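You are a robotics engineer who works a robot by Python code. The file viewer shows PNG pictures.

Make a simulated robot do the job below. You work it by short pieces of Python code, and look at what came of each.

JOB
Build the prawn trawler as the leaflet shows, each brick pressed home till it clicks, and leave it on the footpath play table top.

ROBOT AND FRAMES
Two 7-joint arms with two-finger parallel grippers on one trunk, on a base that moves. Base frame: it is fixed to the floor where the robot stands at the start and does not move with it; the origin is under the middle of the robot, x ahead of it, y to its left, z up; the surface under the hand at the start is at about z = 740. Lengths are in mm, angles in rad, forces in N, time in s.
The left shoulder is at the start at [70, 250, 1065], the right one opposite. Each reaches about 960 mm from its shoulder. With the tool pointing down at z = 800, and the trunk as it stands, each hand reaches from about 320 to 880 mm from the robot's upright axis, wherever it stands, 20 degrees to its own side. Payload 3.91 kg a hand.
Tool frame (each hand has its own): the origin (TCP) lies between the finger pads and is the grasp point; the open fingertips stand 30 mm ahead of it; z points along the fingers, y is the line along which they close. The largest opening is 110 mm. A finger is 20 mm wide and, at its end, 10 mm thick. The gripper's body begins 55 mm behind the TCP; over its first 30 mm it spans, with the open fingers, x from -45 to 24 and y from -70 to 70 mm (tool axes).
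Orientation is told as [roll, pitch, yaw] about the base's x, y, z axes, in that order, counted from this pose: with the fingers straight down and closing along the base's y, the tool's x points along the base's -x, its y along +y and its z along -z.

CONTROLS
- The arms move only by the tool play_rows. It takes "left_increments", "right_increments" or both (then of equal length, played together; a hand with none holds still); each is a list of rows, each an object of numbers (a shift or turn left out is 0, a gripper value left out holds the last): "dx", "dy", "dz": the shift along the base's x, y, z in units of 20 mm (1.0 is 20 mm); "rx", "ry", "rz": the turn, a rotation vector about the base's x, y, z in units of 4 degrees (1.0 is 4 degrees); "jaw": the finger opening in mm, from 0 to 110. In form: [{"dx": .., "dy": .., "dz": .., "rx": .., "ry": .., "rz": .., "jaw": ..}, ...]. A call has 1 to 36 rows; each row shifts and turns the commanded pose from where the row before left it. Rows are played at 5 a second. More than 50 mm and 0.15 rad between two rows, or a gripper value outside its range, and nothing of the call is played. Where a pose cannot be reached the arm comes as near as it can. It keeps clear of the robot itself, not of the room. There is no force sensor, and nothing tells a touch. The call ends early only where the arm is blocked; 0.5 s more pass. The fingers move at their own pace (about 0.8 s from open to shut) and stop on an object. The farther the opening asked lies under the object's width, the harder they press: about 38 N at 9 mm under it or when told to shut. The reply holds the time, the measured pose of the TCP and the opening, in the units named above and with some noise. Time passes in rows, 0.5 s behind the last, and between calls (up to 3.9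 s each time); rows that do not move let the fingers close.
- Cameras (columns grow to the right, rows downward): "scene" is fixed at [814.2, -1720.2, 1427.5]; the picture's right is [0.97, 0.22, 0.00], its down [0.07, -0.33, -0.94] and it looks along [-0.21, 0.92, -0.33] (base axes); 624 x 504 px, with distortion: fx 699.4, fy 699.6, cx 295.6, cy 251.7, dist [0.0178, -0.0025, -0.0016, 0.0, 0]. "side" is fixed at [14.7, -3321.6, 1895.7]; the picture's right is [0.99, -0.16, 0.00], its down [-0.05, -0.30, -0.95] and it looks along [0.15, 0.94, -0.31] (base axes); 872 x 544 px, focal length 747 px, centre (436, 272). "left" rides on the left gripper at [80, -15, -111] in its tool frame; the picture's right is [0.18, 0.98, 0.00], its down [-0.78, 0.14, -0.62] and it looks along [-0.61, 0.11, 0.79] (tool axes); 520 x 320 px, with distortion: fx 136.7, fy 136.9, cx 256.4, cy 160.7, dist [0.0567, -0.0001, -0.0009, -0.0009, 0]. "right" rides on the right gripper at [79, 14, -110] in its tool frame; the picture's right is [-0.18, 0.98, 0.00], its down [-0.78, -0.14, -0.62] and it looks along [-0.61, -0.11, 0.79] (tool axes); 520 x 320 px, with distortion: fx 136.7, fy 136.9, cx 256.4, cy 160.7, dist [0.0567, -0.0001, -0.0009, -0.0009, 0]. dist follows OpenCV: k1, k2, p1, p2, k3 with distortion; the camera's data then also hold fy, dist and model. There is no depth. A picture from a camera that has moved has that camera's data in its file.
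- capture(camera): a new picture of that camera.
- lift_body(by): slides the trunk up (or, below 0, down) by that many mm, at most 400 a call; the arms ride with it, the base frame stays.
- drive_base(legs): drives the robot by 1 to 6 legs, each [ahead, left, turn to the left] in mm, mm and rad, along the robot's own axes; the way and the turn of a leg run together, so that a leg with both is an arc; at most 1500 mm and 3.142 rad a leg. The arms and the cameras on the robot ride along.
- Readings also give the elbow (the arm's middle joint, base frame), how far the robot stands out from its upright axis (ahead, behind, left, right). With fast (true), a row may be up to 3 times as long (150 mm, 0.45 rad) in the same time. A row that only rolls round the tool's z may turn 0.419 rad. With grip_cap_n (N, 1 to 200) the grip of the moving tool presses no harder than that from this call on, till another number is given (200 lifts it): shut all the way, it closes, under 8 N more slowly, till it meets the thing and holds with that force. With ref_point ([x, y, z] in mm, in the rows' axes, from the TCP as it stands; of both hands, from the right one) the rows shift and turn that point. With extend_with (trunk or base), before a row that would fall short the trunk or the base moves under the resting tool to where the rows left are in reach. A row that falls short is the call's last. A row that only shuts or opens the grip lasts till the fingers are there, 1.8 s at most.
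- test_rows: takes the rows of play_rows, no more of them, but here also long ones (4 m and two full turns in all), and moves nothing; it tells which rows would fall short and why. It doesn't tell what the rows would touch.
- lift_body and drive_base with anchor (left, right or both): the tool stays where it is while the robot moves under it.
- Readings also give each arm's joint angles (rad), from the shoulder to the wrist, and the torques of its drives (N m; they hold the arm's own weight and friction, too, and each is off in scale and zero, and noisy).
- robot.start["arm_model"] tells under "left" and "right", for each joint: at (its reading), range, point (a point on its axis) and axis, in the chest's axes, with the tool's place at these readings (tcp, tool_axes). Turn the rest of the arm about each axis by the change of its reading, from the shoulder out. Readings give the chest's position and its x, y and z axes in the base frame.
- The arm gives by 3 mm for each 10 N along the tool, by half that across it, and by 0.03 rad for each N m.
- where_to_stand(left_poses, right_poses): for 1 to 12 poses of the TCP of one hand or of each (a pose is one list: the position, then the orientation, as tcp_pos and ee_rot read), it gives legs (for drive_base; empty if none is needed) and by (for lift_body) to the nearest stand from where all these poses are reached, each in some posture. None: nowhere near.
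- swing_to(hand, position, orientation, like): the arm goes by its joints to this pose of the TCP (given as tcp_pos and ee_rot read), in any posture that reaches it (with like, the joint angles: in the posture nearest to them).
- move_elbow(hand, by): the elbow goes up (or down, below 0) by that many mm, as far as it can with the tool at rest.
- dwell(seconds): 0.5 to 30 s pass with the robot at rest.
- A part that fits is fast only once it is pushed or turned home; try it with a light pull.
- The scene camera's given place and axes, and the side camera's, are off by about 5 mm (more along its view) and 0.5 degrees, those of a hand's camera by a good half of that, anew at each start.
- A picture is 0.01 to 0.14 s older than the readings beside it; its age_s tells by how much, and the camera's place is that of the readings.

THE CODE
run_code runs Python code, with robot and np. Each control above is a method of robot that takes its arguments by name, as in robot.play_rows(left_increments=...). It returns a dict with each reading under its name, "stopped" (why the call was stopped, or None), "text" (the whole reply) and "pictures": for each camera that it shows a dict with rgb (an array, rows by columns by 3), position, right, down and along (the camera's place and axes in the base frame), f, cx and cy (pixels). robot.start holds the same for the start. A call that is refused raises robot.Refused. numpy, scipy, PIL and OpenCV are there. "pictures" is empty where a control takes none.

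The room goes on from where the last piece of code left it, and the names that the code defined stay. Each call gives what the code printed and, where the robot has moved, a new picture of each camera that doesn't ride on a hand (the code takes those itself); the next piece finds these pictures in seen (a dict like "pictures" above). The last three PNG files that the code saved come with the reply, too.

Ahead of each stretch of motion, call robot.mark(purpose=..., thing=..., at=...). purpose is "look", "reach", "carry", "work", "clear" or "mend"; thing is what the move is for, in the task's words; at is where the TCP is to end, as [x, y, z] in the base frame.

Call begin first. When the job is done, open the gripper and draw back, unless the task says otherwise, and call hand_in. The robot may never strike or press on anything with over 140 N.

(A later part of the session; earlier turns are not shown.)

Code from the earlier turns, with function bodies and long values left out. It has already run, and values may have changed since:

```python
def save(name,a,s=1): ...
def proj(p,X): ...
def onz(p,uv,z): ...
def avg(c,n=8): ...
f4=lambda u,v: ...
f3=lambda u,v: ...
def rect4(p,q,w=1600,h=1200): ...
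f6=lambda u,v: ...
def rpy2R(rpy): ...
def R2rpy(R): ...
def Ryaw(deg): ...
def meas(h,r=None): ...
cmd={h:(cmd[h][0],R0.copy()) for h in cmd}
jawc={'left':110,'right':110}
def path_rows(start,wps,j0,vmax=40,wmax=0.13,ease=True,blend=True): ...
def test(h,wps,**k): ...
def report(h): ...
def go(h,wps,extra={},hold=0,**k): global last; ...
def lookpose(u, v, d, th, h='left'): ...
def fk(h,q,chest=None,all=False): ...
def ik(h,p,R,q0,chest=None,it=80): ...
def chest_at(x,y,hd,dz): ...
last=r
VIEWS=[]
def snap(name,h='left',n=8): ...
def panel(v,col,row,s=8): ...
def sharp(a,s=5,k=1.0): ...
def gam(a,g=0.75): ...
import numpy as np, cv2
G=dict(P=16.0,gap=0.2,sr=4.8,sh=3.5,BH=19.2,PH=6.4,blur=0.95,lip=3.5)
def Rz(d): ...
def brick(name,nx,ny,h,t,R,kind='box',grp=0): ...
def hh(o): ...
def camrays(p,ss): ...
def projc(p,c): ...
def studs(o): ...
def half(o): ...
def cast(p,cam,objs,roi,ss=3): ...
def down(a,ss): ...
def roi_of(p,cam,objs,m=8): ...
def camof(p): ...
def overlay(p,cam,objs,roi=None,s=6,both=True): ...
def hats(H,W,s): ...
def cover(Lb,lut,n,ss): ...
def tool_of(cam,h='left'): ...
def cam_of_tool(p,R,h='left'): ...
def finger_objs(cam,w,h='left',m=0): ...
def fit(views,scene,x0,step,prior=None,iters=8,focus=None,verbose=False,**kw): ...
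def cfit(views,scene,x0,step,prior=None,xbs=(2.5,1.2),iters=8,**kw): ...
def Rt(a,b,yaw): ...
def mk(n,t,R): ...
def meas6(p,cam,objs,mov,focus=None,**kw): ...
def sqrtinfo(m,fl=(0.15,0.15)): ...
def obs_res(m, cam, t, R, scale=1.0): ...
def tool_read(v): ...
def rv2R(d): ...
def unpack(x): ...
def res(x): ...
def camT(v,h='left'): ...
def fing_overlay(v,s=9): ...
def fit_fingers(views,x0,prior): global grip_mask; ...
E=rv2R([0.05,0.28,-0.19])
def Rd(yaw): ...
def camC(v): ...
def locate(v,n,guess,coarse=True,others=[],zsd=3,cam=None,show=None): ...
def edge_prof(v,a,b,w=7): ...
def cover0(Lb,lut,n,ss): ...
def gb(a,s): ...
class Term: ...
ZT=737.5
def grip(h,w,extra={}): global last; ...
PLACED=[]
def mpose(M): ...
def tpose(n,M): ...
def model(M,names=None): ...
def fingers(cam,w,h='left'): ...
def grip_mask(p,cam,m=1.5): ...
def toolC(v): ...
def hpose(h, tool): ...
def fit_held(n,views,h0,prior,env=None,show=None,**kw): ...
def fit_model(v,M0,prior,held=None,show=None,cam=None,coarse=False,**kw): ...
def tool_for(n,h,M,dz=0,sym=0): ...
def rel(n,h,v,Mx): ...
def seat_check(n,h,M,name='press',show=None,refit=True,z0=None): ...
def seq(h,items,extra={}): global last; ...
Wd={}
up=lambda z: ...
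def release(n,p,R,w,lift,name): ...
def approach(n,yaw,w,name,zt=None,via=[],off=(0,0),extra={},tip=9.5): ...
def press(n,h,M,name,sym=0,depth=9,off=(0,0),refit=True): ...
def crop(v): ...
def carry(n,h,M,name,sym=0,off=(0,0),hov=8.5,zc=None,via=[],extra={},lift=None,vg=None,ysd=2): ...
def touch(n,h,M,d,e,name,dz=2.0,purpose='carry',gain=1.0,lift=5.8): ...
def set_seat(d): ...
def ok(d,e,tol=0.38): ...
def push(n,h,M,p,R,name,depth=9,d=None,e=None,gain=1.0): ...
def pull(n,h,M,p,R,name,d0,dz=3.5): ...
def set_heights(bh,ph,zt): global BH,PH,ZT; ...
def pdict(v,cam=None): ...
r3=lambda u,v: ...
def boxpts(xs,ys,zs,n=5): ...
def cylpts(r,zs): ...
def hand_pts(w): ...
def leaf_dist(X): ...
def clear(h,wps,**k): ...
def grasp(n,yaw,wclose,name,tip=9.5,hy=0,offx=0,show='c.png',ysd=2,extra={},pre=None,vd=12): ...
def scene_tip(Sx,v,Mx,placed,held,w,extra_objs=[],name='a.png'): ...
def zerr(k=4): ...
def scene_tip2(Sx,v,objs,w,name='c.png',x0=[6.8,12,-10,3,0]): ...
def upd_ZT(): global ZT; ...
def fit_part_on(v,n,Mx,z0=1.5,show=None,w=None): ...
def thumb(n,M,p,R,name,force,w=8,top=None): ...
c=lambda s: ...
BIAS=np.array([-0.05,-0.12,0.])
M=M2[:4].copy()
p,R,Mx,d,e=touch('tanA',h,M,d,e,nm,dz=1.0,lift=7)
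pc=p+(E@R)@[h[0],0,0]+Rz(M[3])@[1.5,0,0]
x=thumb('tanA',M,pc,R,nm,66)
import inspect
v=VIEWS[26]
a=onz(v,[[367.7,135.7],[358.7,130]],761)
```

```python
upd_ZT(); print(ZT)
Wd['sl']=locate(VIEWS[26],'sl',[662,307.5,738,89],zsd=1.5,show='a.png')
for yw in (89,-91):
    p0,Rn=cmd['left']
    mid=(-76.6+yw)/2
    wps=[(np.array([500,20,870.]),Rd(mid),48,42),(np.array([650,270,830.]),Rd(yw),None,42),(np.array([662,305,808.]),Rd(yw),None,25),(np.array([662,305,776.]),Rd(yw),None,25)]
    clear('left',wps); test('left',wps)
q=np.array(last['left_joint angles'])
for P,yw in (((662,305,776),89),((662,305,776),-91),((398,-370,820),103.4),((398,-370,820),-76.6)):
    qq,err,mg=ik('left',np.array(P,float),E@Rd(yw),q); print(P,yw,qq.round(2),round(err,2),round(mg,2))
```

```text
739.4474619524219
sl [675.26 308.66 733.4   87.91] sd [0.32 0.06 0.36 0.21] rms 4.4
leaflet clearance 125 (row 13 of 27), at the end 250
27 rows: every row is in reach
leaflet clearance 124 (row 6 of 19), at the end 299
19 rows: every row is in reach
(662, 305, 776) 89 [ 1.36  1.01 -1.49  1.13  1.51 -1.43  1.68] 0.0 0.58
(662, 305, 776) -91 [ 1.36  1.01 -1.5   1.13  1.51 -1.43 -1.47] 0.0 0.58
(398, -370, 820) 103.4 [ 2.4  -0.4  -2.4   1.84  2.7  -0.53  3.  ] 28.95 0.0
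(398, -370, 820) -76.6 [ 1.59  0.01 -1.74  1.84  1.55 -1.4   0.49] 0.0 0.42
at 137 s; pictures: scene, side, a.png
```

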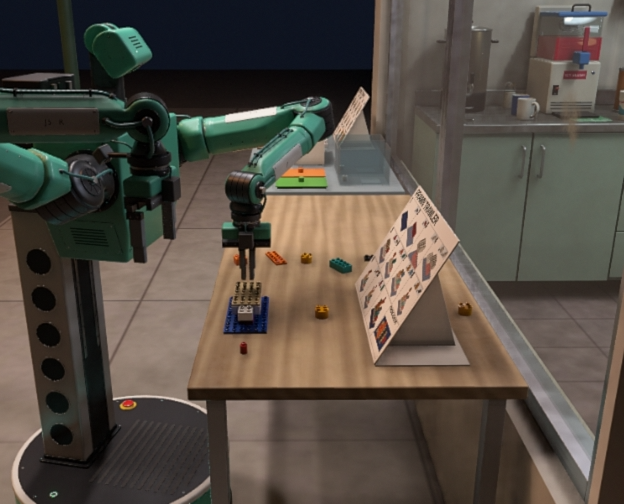

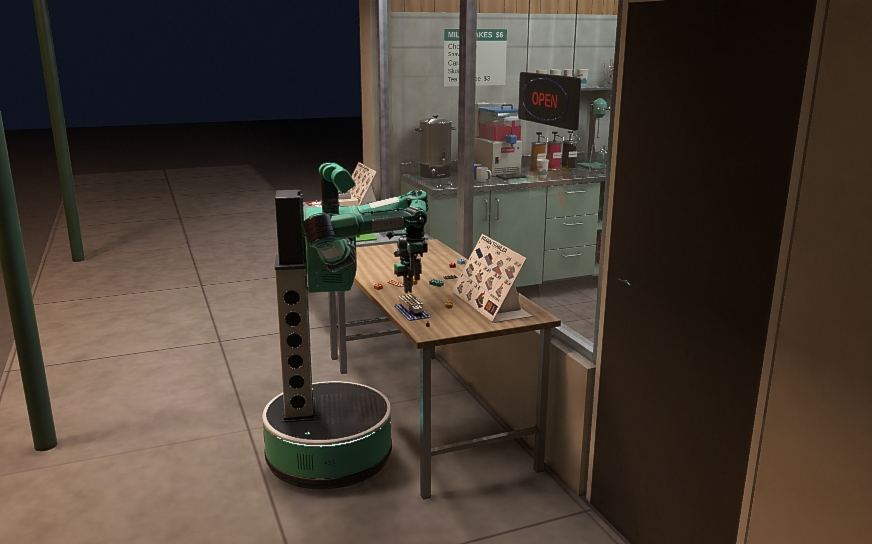

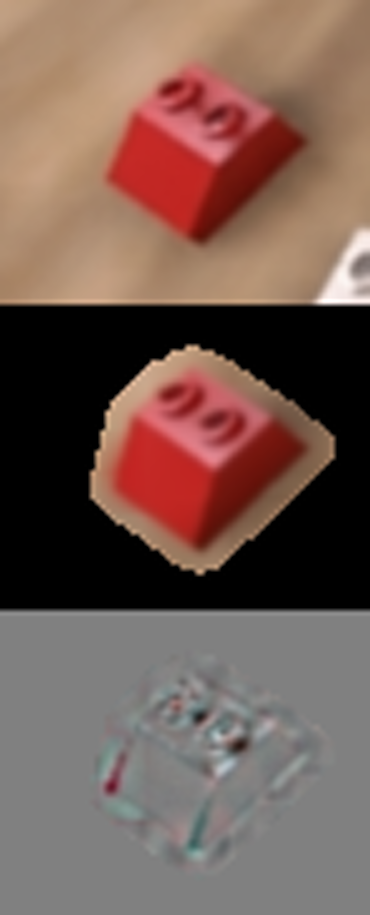

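```python
Wd['sl']=np.array([665,307,739.4,88.5])
v=approach('sl',88.5,48,'red slope',via=[(np.array([500,20,850.]),Rd(3),48,42)],off=(0,-4),tip=8.5)
```

```text
leaflet clearance 121 (row 13 of 25), at the end 245
left t 142.5 pos [662.8 304.  805.4] err [-2.2  1.  -2.3] rot err deg [-0.01  0.11 -0.28] w 47.7 stopped None
view 60 pre sl mount [  79.8  -14.6 -111.4]
sl [672.34 313.91 739.71  88.8 ] sd [0.1  0.21 0.39 0.35] rms 2.6
at 142 s; pictures: scene, side, b.png, a.png
```

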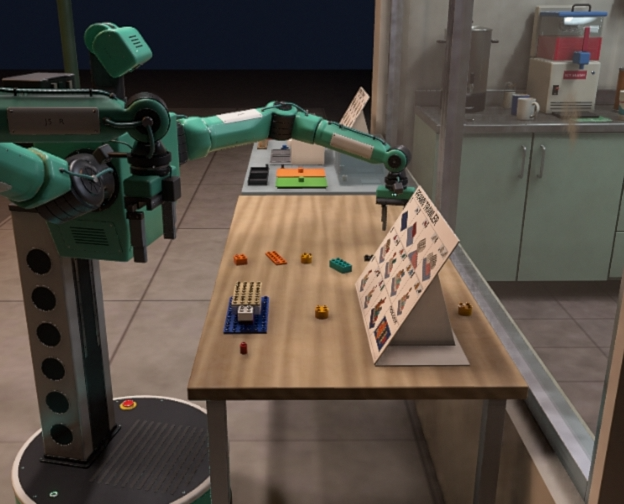

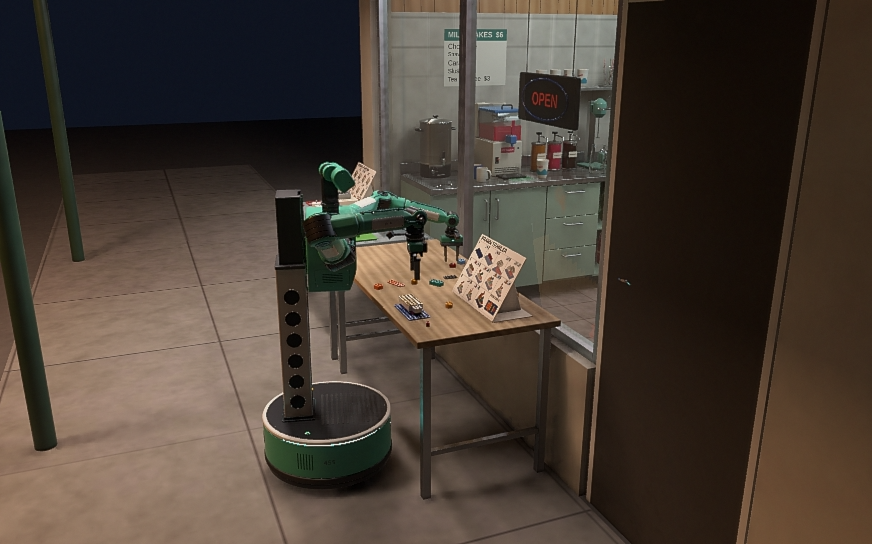

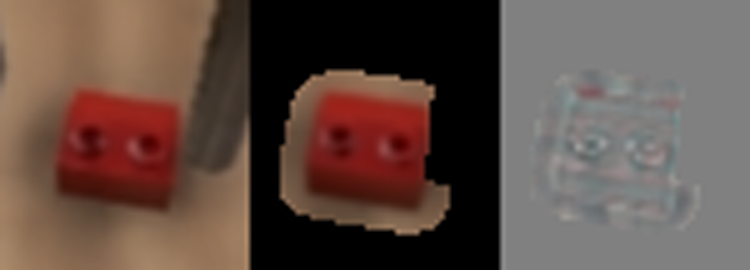

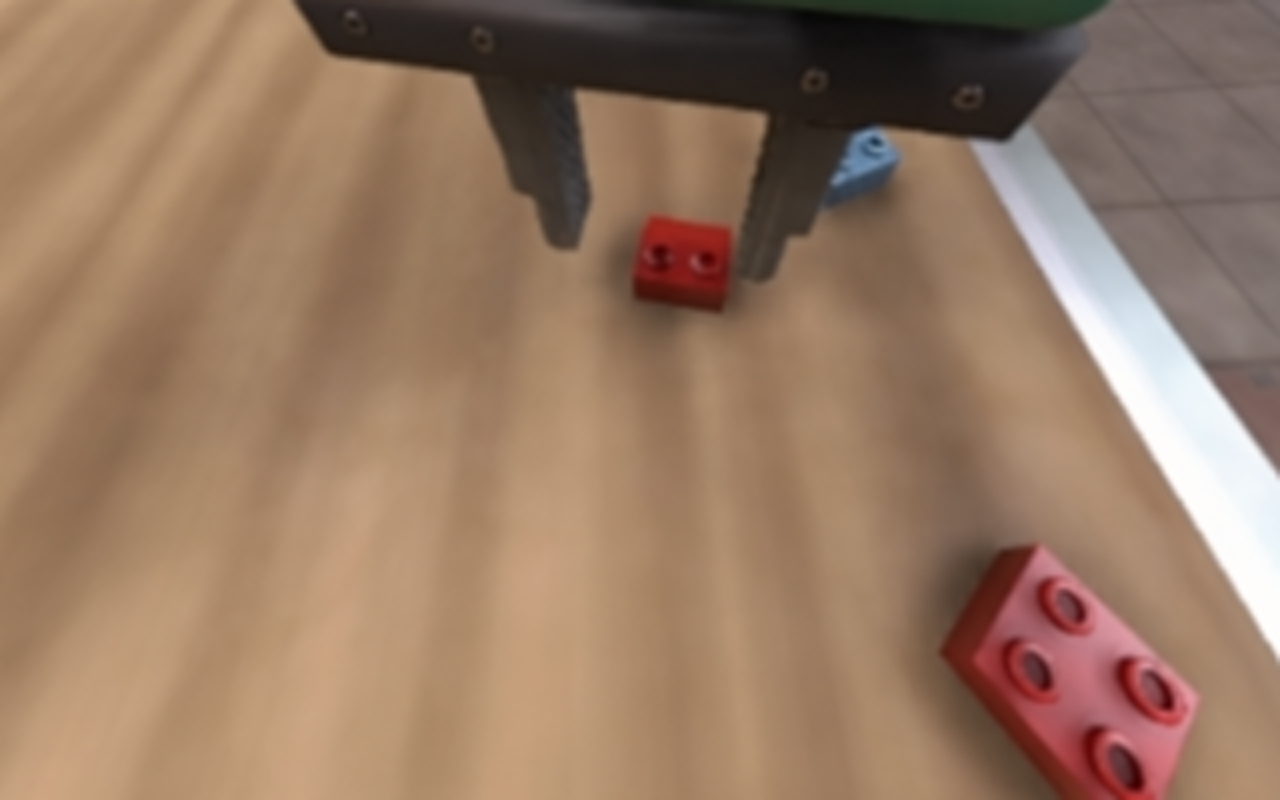

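```python
upd_ZT();print(ZT)
vg,h=grasp('sl',88.8,18,'red slope',tip=8.5,offx=-4,pre=18)
save('a.png',vg['rgb'][:200,100:420][::-1,::-1],4)
```

```text
739.3466220401433
leaflet clearance 249 (row 0 of 4), at the end 255
left t 144.3 pos [670.  311.6 775.4] err [-2.5  1.2 -2.4] rot err deg [ 0.05  0.28 -0.07] w 30.2 stopped None
view 61 grip sl mount [  79.2  -15.  -112.4]
held sl [-3.49 -0.04 38.45  0.12 -0.1   0.01] sd [0.09 0.13 0.1  0.42 0.1  0.1 ] [2.5]
at 144 s; pictures: scene, side, c.png, a.png
```

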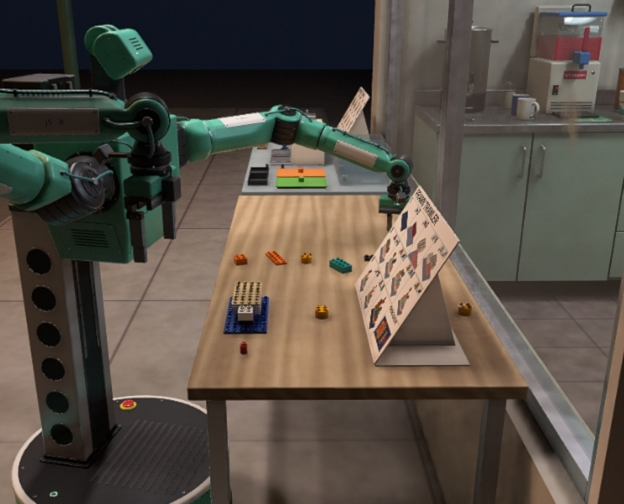

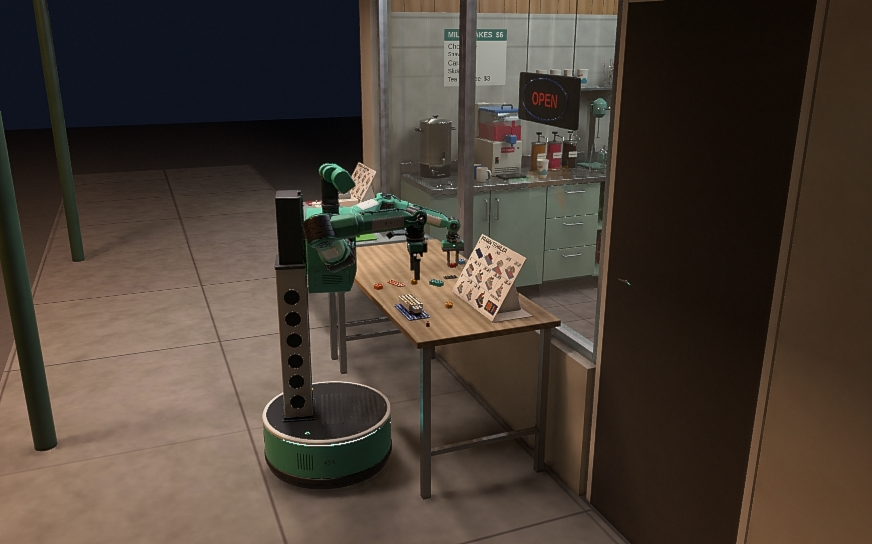

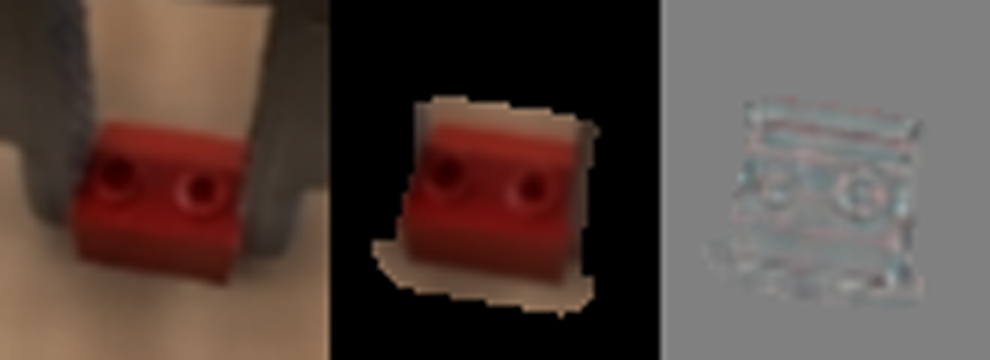

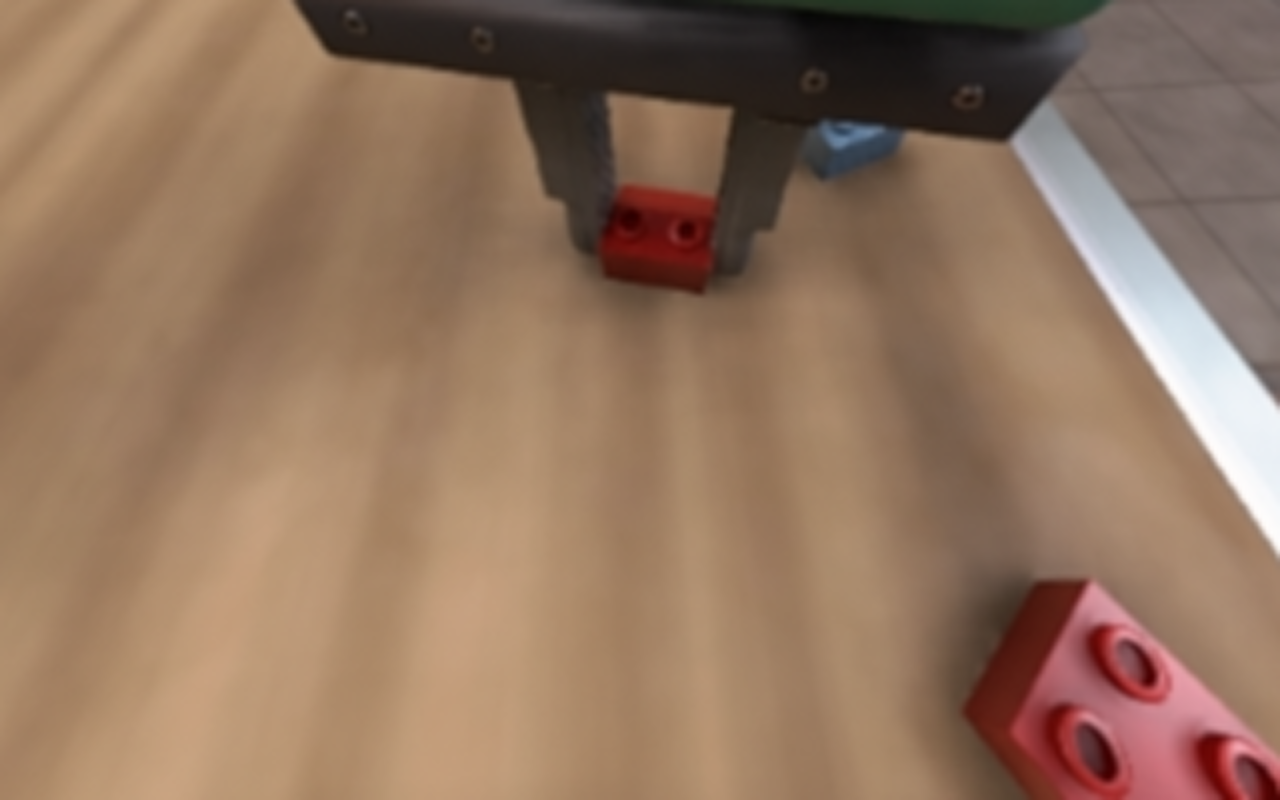

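```python
h[1]=0.18; h[3]=0; nm='red slope'
vh,M2,h,d,e=carry('sl',h,M,nm,off=(2.2,0),via=[(np.array([510,20,850.]),Rd(6),None,42)],vg=vg,ysd=.3)
xx=fit_part_on(vh,'tanA',M2,z0=0.5); xx=fit_part_on(vh,'tanB',M2,z0=0.5); vh['held']=True
```

```text
leaflet clearance 114 (row 10 of 27), at the end 243
left t 149.9 pos [ 396.5 -369.8  829.8] err [-1.  -0.4 -1.4] rot err deg [-0.09 -0.06 -0.2 ] w 30.2 stopped None
view 62 hover sl mount [  80.   -15.9 -110.9]
model [ 382.57 -308.43  738.72  -76.72   -0.22    0.19] sd [0.02 0.03 0.05 0.02 0.04 0.03] 4.5
held sl [-3.44  0.23 38.39  0.01 -0.28  0.02] sd [0.08 0.09 0.09 0.22 0.1  0.1 ] [2.6, 3.2]
  part off its seat (i,j,up) [2.3  0.55 8.66] deg [ 0.25 -0.    0.2 ]
model [ 382.56 -308.5   738.87  -76.69   -0.35    0.23] tanA over its seat -0.15 (sd 0.11) tilt [ 0.95 -0.45] rms 4.5
model [ 382.56 -308.51  738.83  -76.69   -0.39    0.24] tanB over its seat 0.15 (sd 0.11) tilt [ 0.88 -0.92] rms 4.4
at 150 s; pictures: scene, side, a.png, b.png, c.png
```

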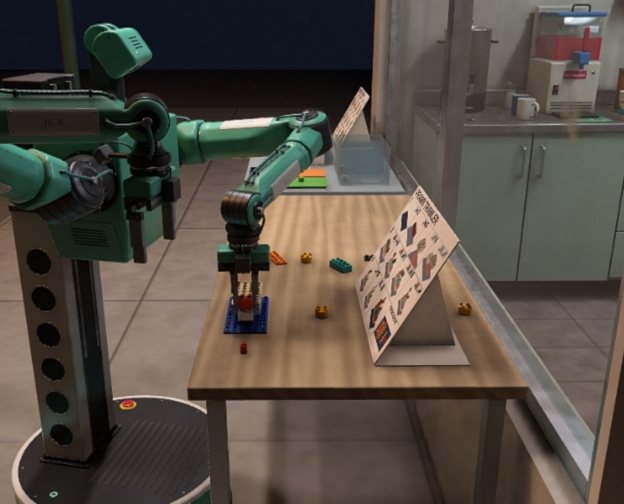

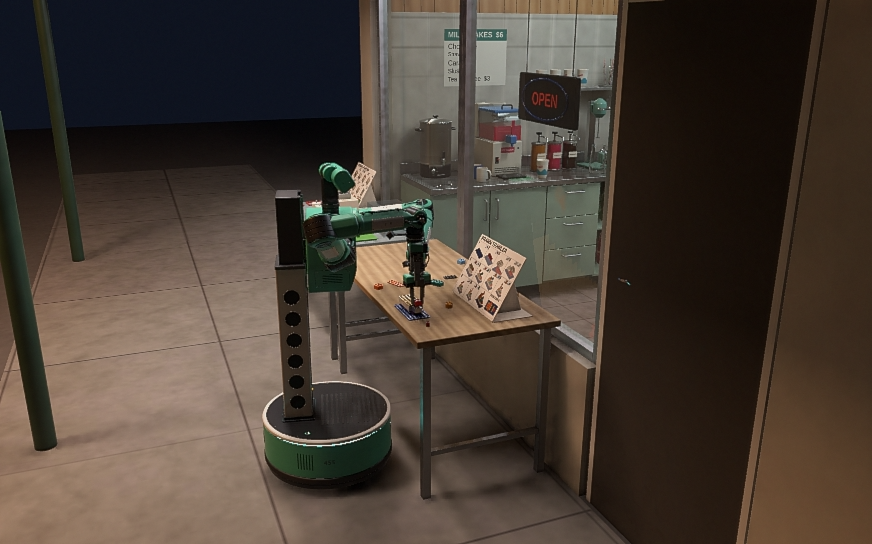

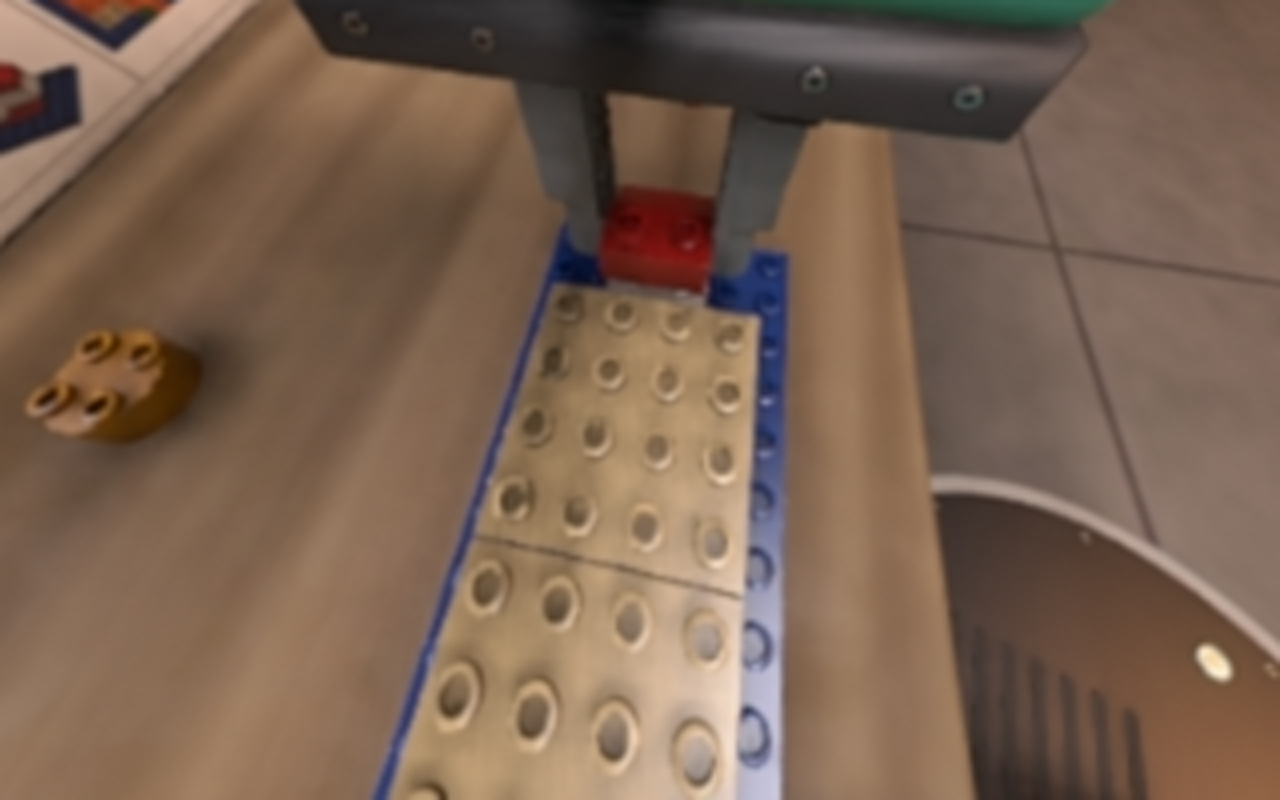

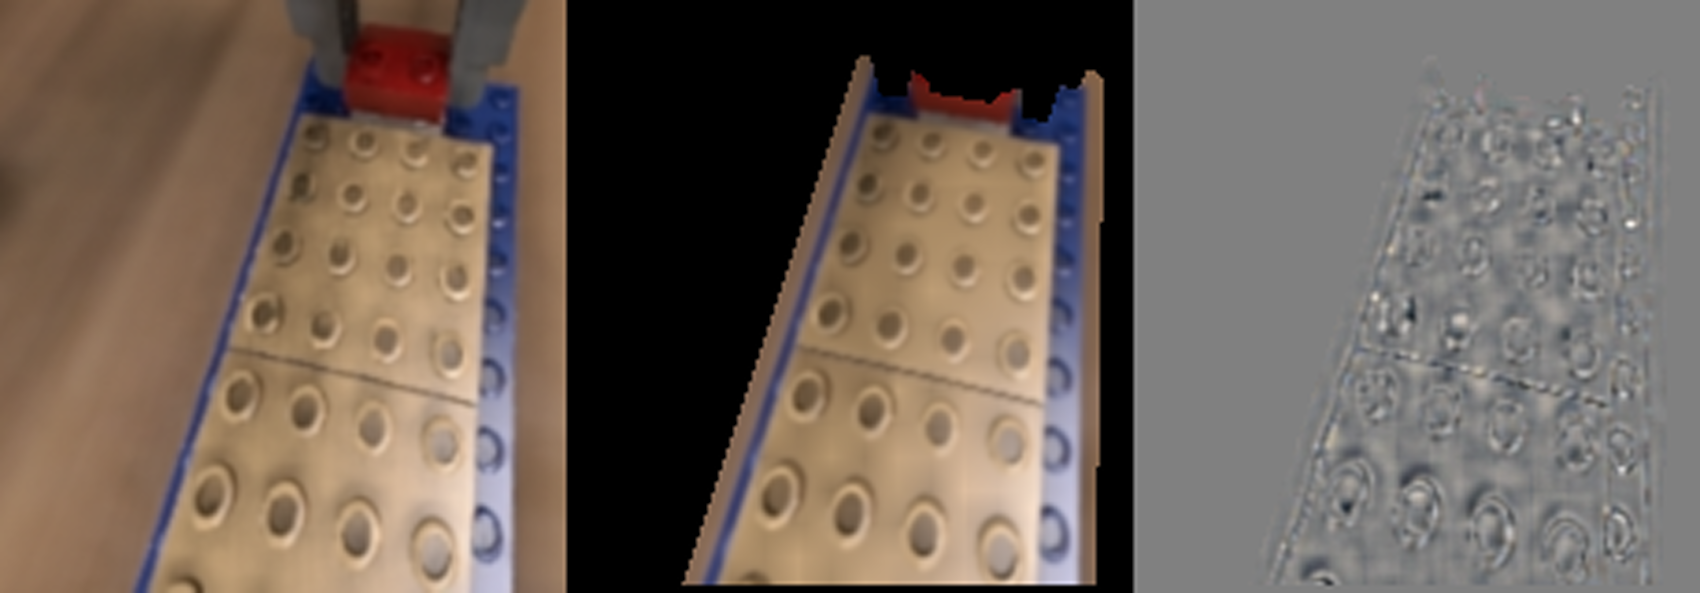

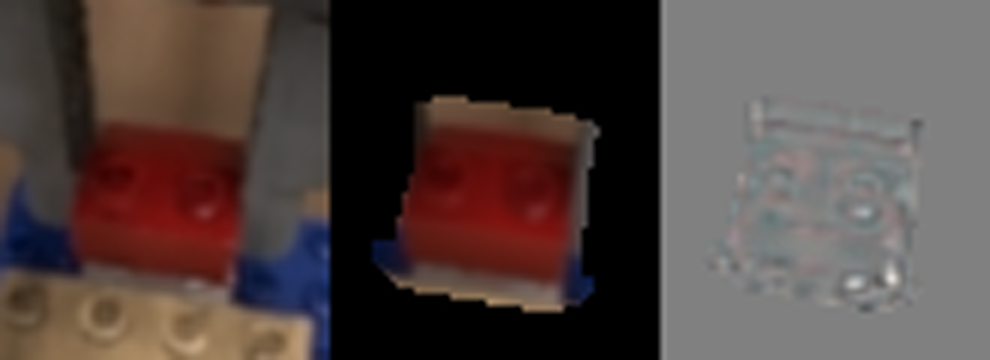

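```python
M=M2[:4].copy(); set_seat(d); print(BIAS)
p,R,Mx,d,e=touch('sl',h,M,d,e,nm,dz=1.2,lift=5.3)
print(ok(d,e,0.45))
```

```text
seat z 822.51
[-0.05 -0.12  0.  ]
left t 151.0 pos [ 395.3 -366.8  824.3] err [-1.   0.5  0.6] rot err deg [-0.14 -0.36 -0.06] w 30.2 stopped None
view 63 touch sl mount [  79.9  -16.9 -110.8]
model [ 383.15 -308.15  736.05  -76.98   -0.1     0.33] sd [0.03 0.03 0.05 0.02 0.04 0.03] 4.9
  part off its seat (i,j,up) [-0.05 -0.53  4.04] deg [ 0.35 -0.15  0.26]
True
at 151 s; pictures: scene, side, a.png
```

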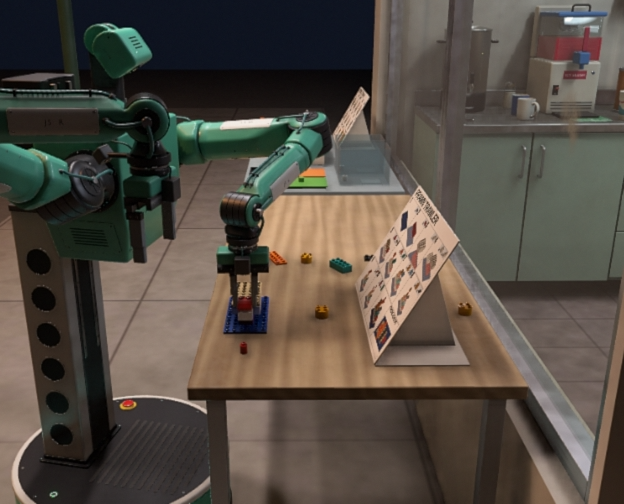

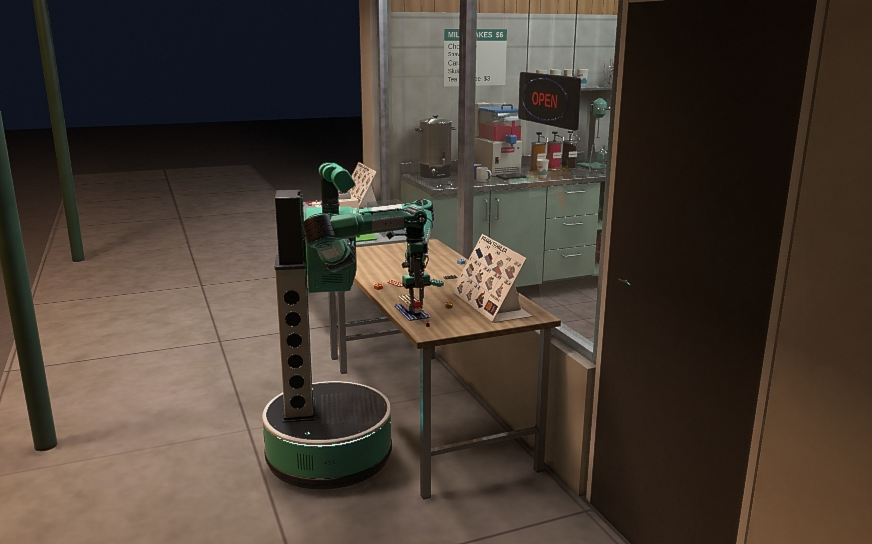

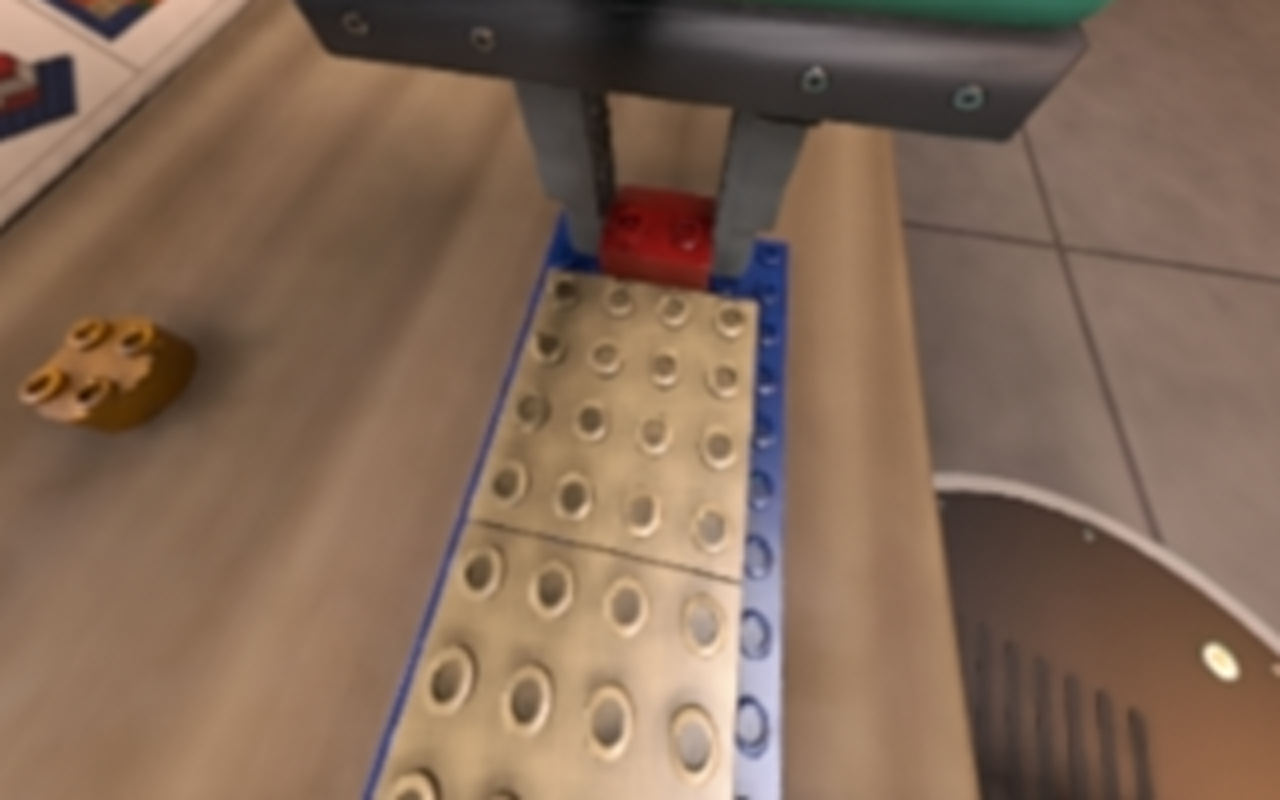

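```python
p,R,Mx,d,e=touch('sl',h,M,d,e,nm,dz=1.2,lift=4.8)
print(ok(d,e,0.35))
```

```text
left t 151.9 pos [ 395.4 -366.5  823.8] err [-1.3  0.7  0.1] rot err deg [-0.1   0.24  0.03] w 30.2 stopped None
view 64 touch sl mount [  79.8  -15.6 -112.2]
model [ 383.12 -307.69  736.96  -76.84   -0.08   -0.05] sd [0.02 0.03 0.05 0.02 0.03 0.03] 4.6
  part off its seat (i,j,up) [ 0.46 -0.03  3.06] deg [-0.02 -0.09 -0.14]
False
at 152 s; pictures: scene, side, a.png
```

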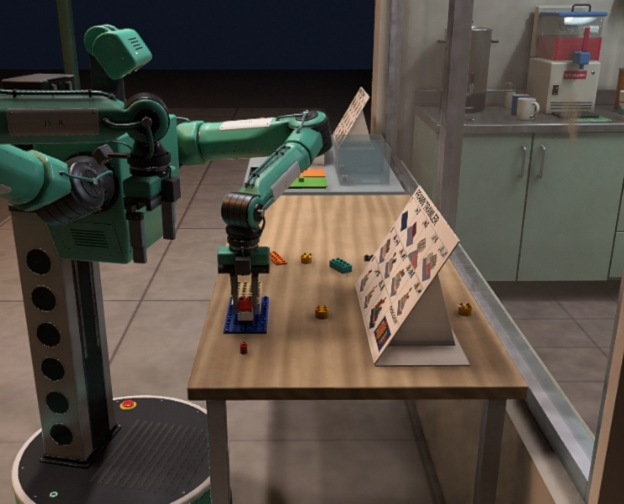

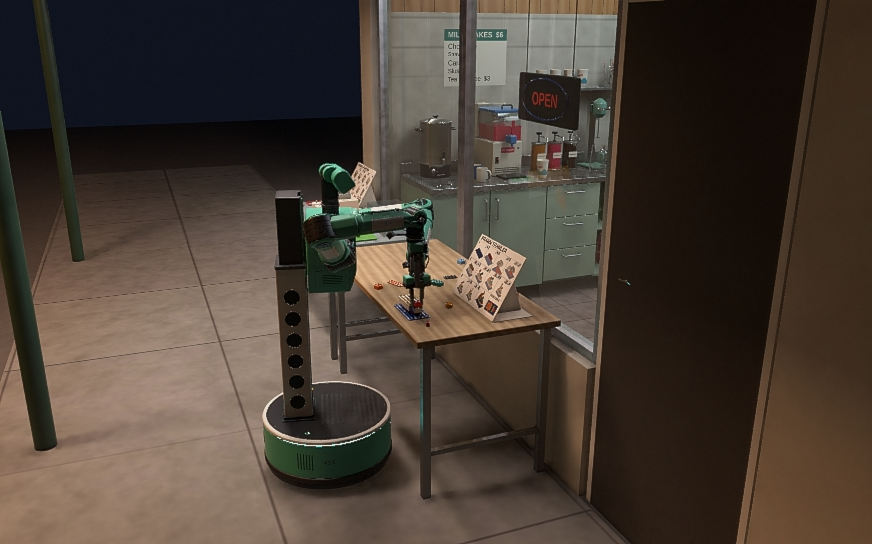

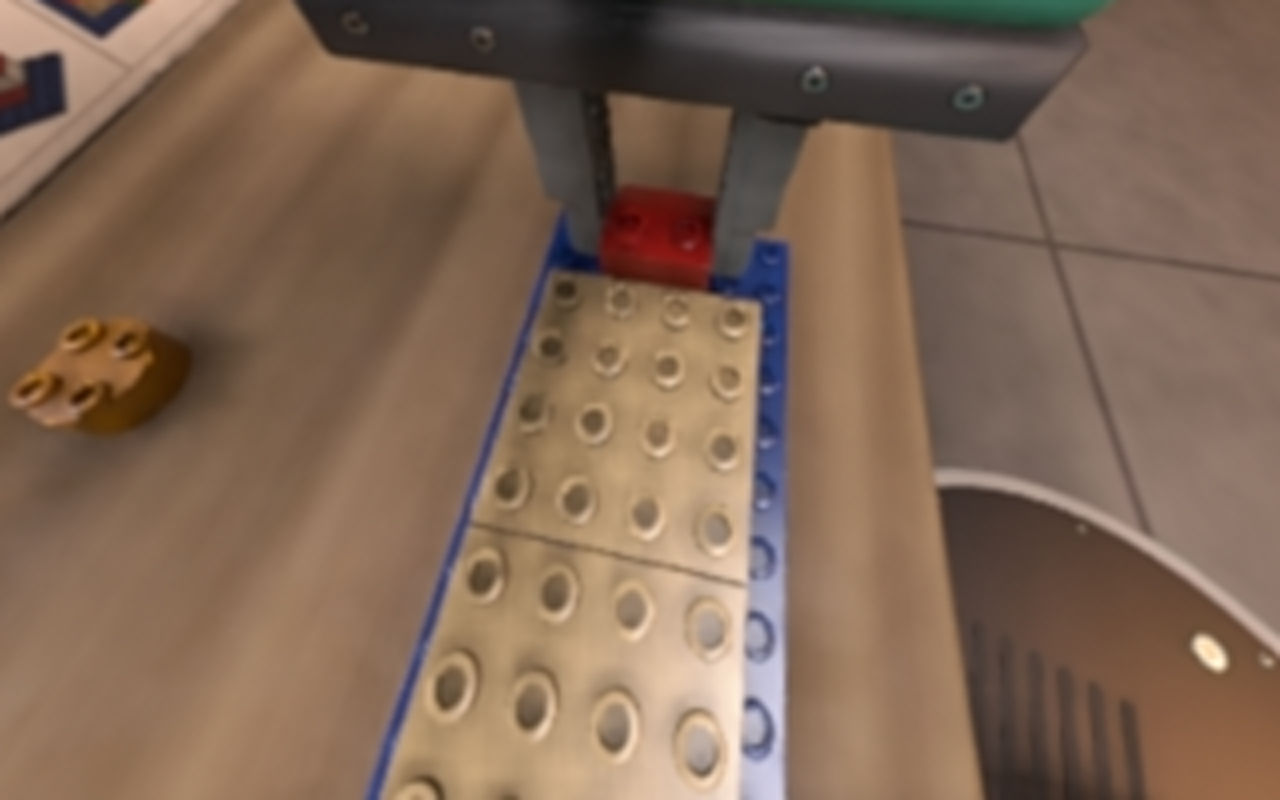

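```python
p,R,Mx,d,e=push('sl',h,M,p,R,nm,7)
```

```text
left t 152.9 pos [ 395.9 -366.6  821.9] err [-0.8  0.6  6.4] rot err deg [-0.08  0.12  0.03] w 30.2 stopped None
view 65 press sl mount [  79.9  -14.8 -110. ]
model [ 383.13 -307.75  732.14  -76.83   -0.2    -0.08] sd [0.02 0.03 0.05 0.02 0.03 0.03] 4.5
  part off its seat (i,j,up) [ 0.49 -0.04 -0.46] deg [-0.02  0.04 -0.15]
  force about 22 N [17.92, -0.79, 8.04, -0.1, 0.16, 0.02, 0.07]
at 153 s; pictures: scene, side, a.png
```

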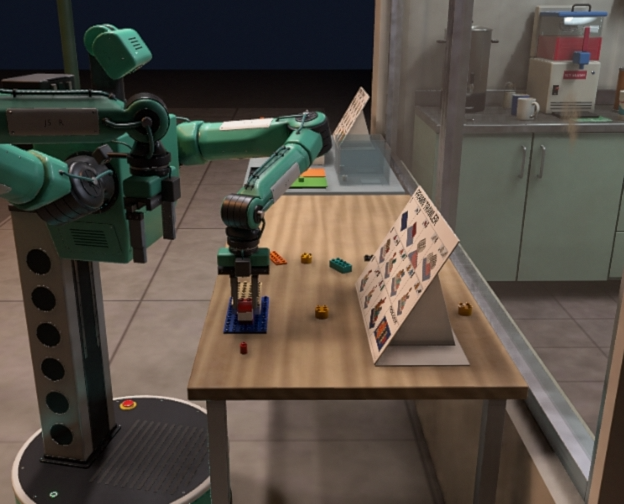

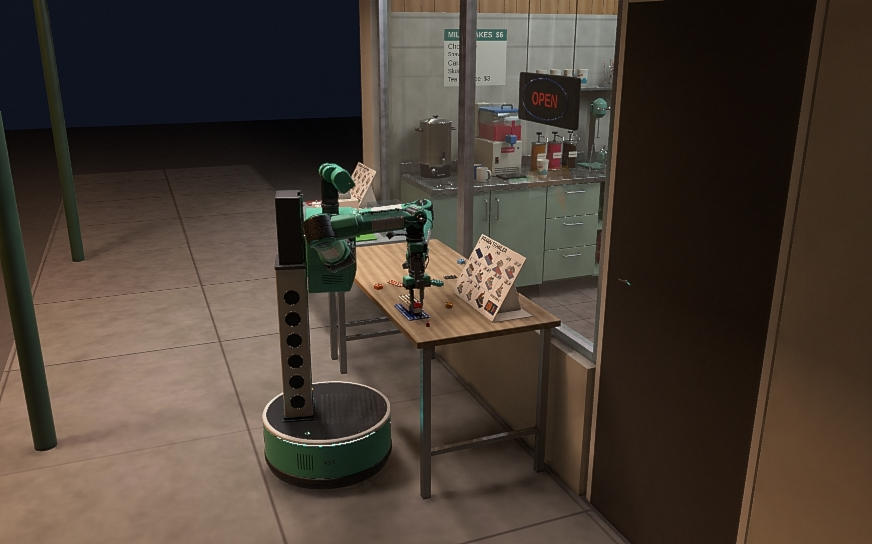

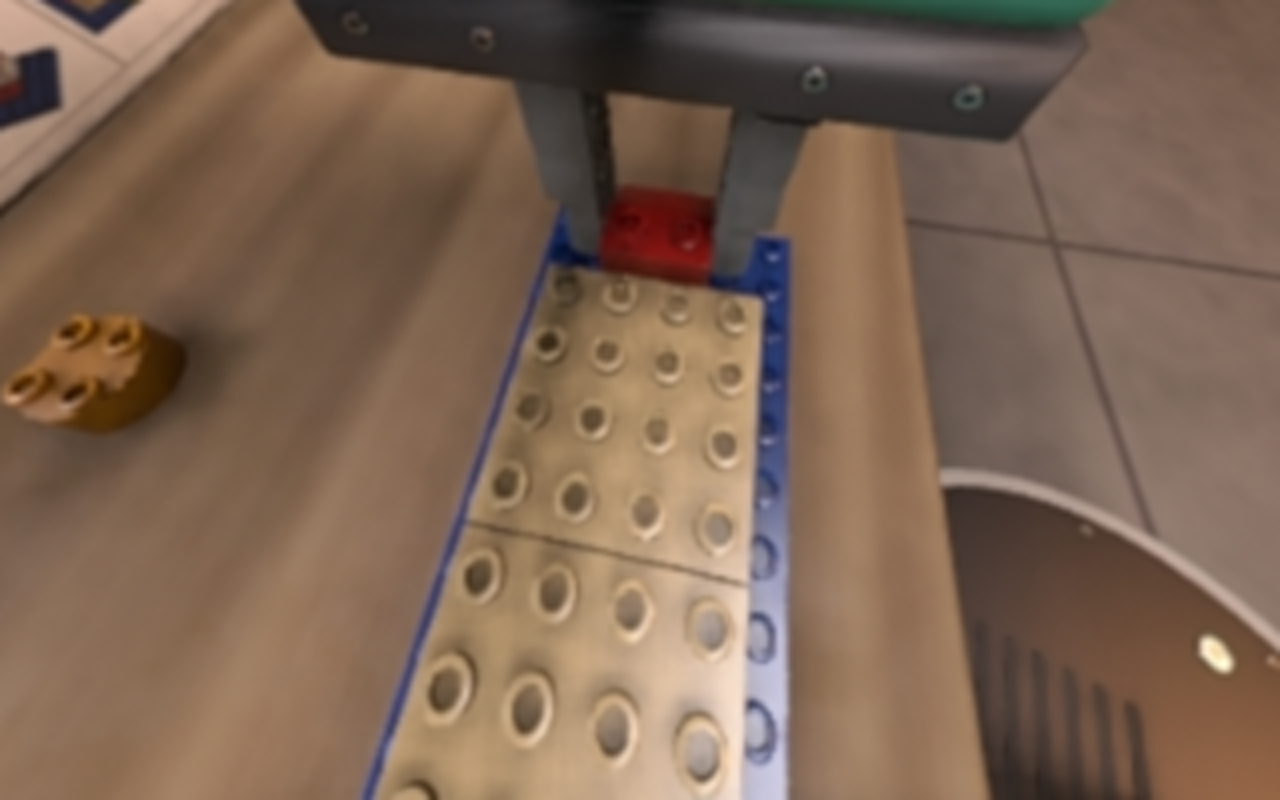

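```python
M[:2]=Mx[:2];M[3]=Mx[3]
release('sl',p+up(d[2]),R,48,36,nm)
for k,v in enumerate(VIEWS):
    C,Rc=camC(v) if k>5 else (None,None)
    uv=proj(v,np.array([[260,30,750.]]))[0]
    dd=np.array([260,30,750.])-v['position']
    if dd@np.array(v['along'])>0 and 5<uv[0]<515 and 5<uv[1]<315 and np.linalg.norm(dd)<380: print(k,v['name'],uv.round(),np.linalg.norm(dd).round())
```

```text
left t 155.2 pos [ 394.9 -367.5  855. ] err [-1.8 -0.3 -3.1] rot err deg [0.01 0.26 0.03] w 48.4 stopped None
at 155 s; pictures: scene, side
```

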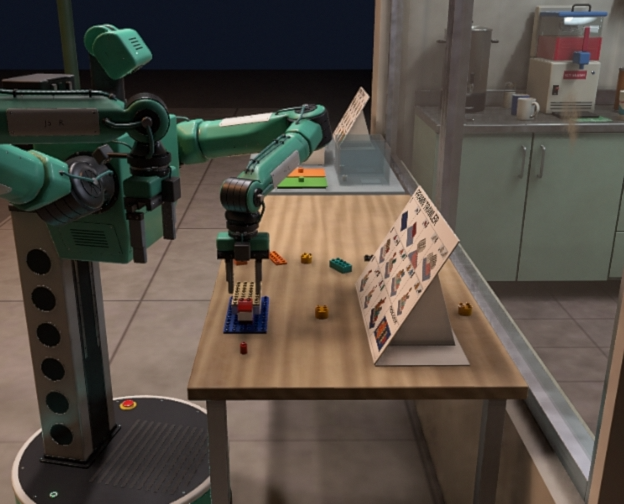

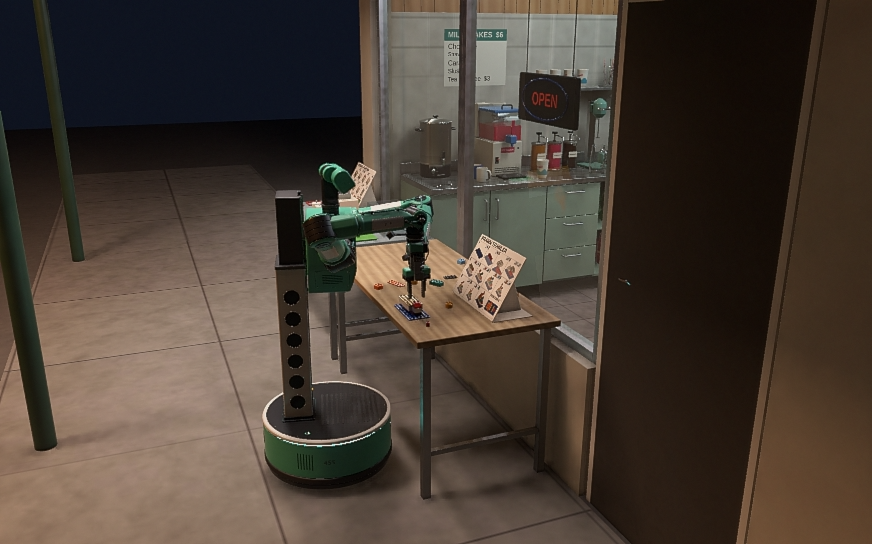

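```python
for k,v in enumerate(VIEWS):
    uv=proj(v,np.array([[260,30,750.]]))[0]
    dd=np.array([260,30,750.])-v['position']
    if dd@np.array(v['along'])>0 and -20<uv[0]<540 and -20<uv[1]<340: print(k,v['name'],uv.round(),np.linalg.norm(dd).round())
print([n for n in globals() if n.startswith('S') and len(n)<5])
import glob
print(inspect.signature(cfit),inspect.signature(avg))
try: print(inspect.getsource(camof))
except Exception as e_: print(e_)
```

```text
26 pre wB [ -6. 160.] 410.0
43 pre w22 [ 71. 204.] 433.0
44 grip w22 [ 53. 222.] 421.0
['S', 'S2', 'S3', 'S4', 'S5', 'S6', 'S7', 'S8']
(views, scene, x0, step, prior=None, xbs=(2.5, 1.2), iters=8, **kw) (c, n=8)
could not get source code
at 155 s; pictures: none, as the robot has not moved
```

```python
S9=avg('scene',16)
def cam_scene(Sx,off=(7,11,-10)):
    C0,Rc0=camof(Sx); return (C0+Rc0.T@np.array(off,float),Rc0)
def locate_scene(Sx,n,guess,show='b.png',off=(7,11,-10),others=[]):
    Gs=dict(G); G['blur']=0.55; G['cblur']=1.2
    try:
        cam=cam_scene(Sx,off)
        sc=lambda x,k:(cam,[mk(n,np.r_[x[:2],ZT],Rz(x[2]))]+others)
        x,sd,T=cfit([Sx],sc,guess,[1.5,3,4],prior=[30,40,30],iters=12,xbs=(2.0,1.0),focus=[0])
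        print(n,x.round(1),'sd',sd.round(1),'rms %.1f'%T[0].rms)
        if show: save(show,T[0].show(10)[::-1,::-1])
    finally: G.update(Gs)
    return x,T[0].rms
save('a.png',S9['rgb'][240:280,225:320],12)
for y0 in (0,30,60):
    locate_scene(S9,'o22',[262,30,y0])
save('c.png',np.concatenate([VIEWS[26]['rgb'][130:200,0:70][::-1,::-1],VIEWS[43]['rgb'][170:240,36:106][::-1,::-1],VIEWS[44]['rgb'][187:257,18:88][::-1,::-1]],1),7)
```

```text
o22 [273.1   1.2 -26.9] sd [0.7 1.4 4.1] rms 12.5
o22 [286.    9.7 -26.8] sd [0.6 1.4 2.5] rms 10.5
o22 [286.1   9.1  62.5] sd [0.6 1.4 2.6] rms 10.2
at 155 s; pictures: a.png, b.png, c.png
```

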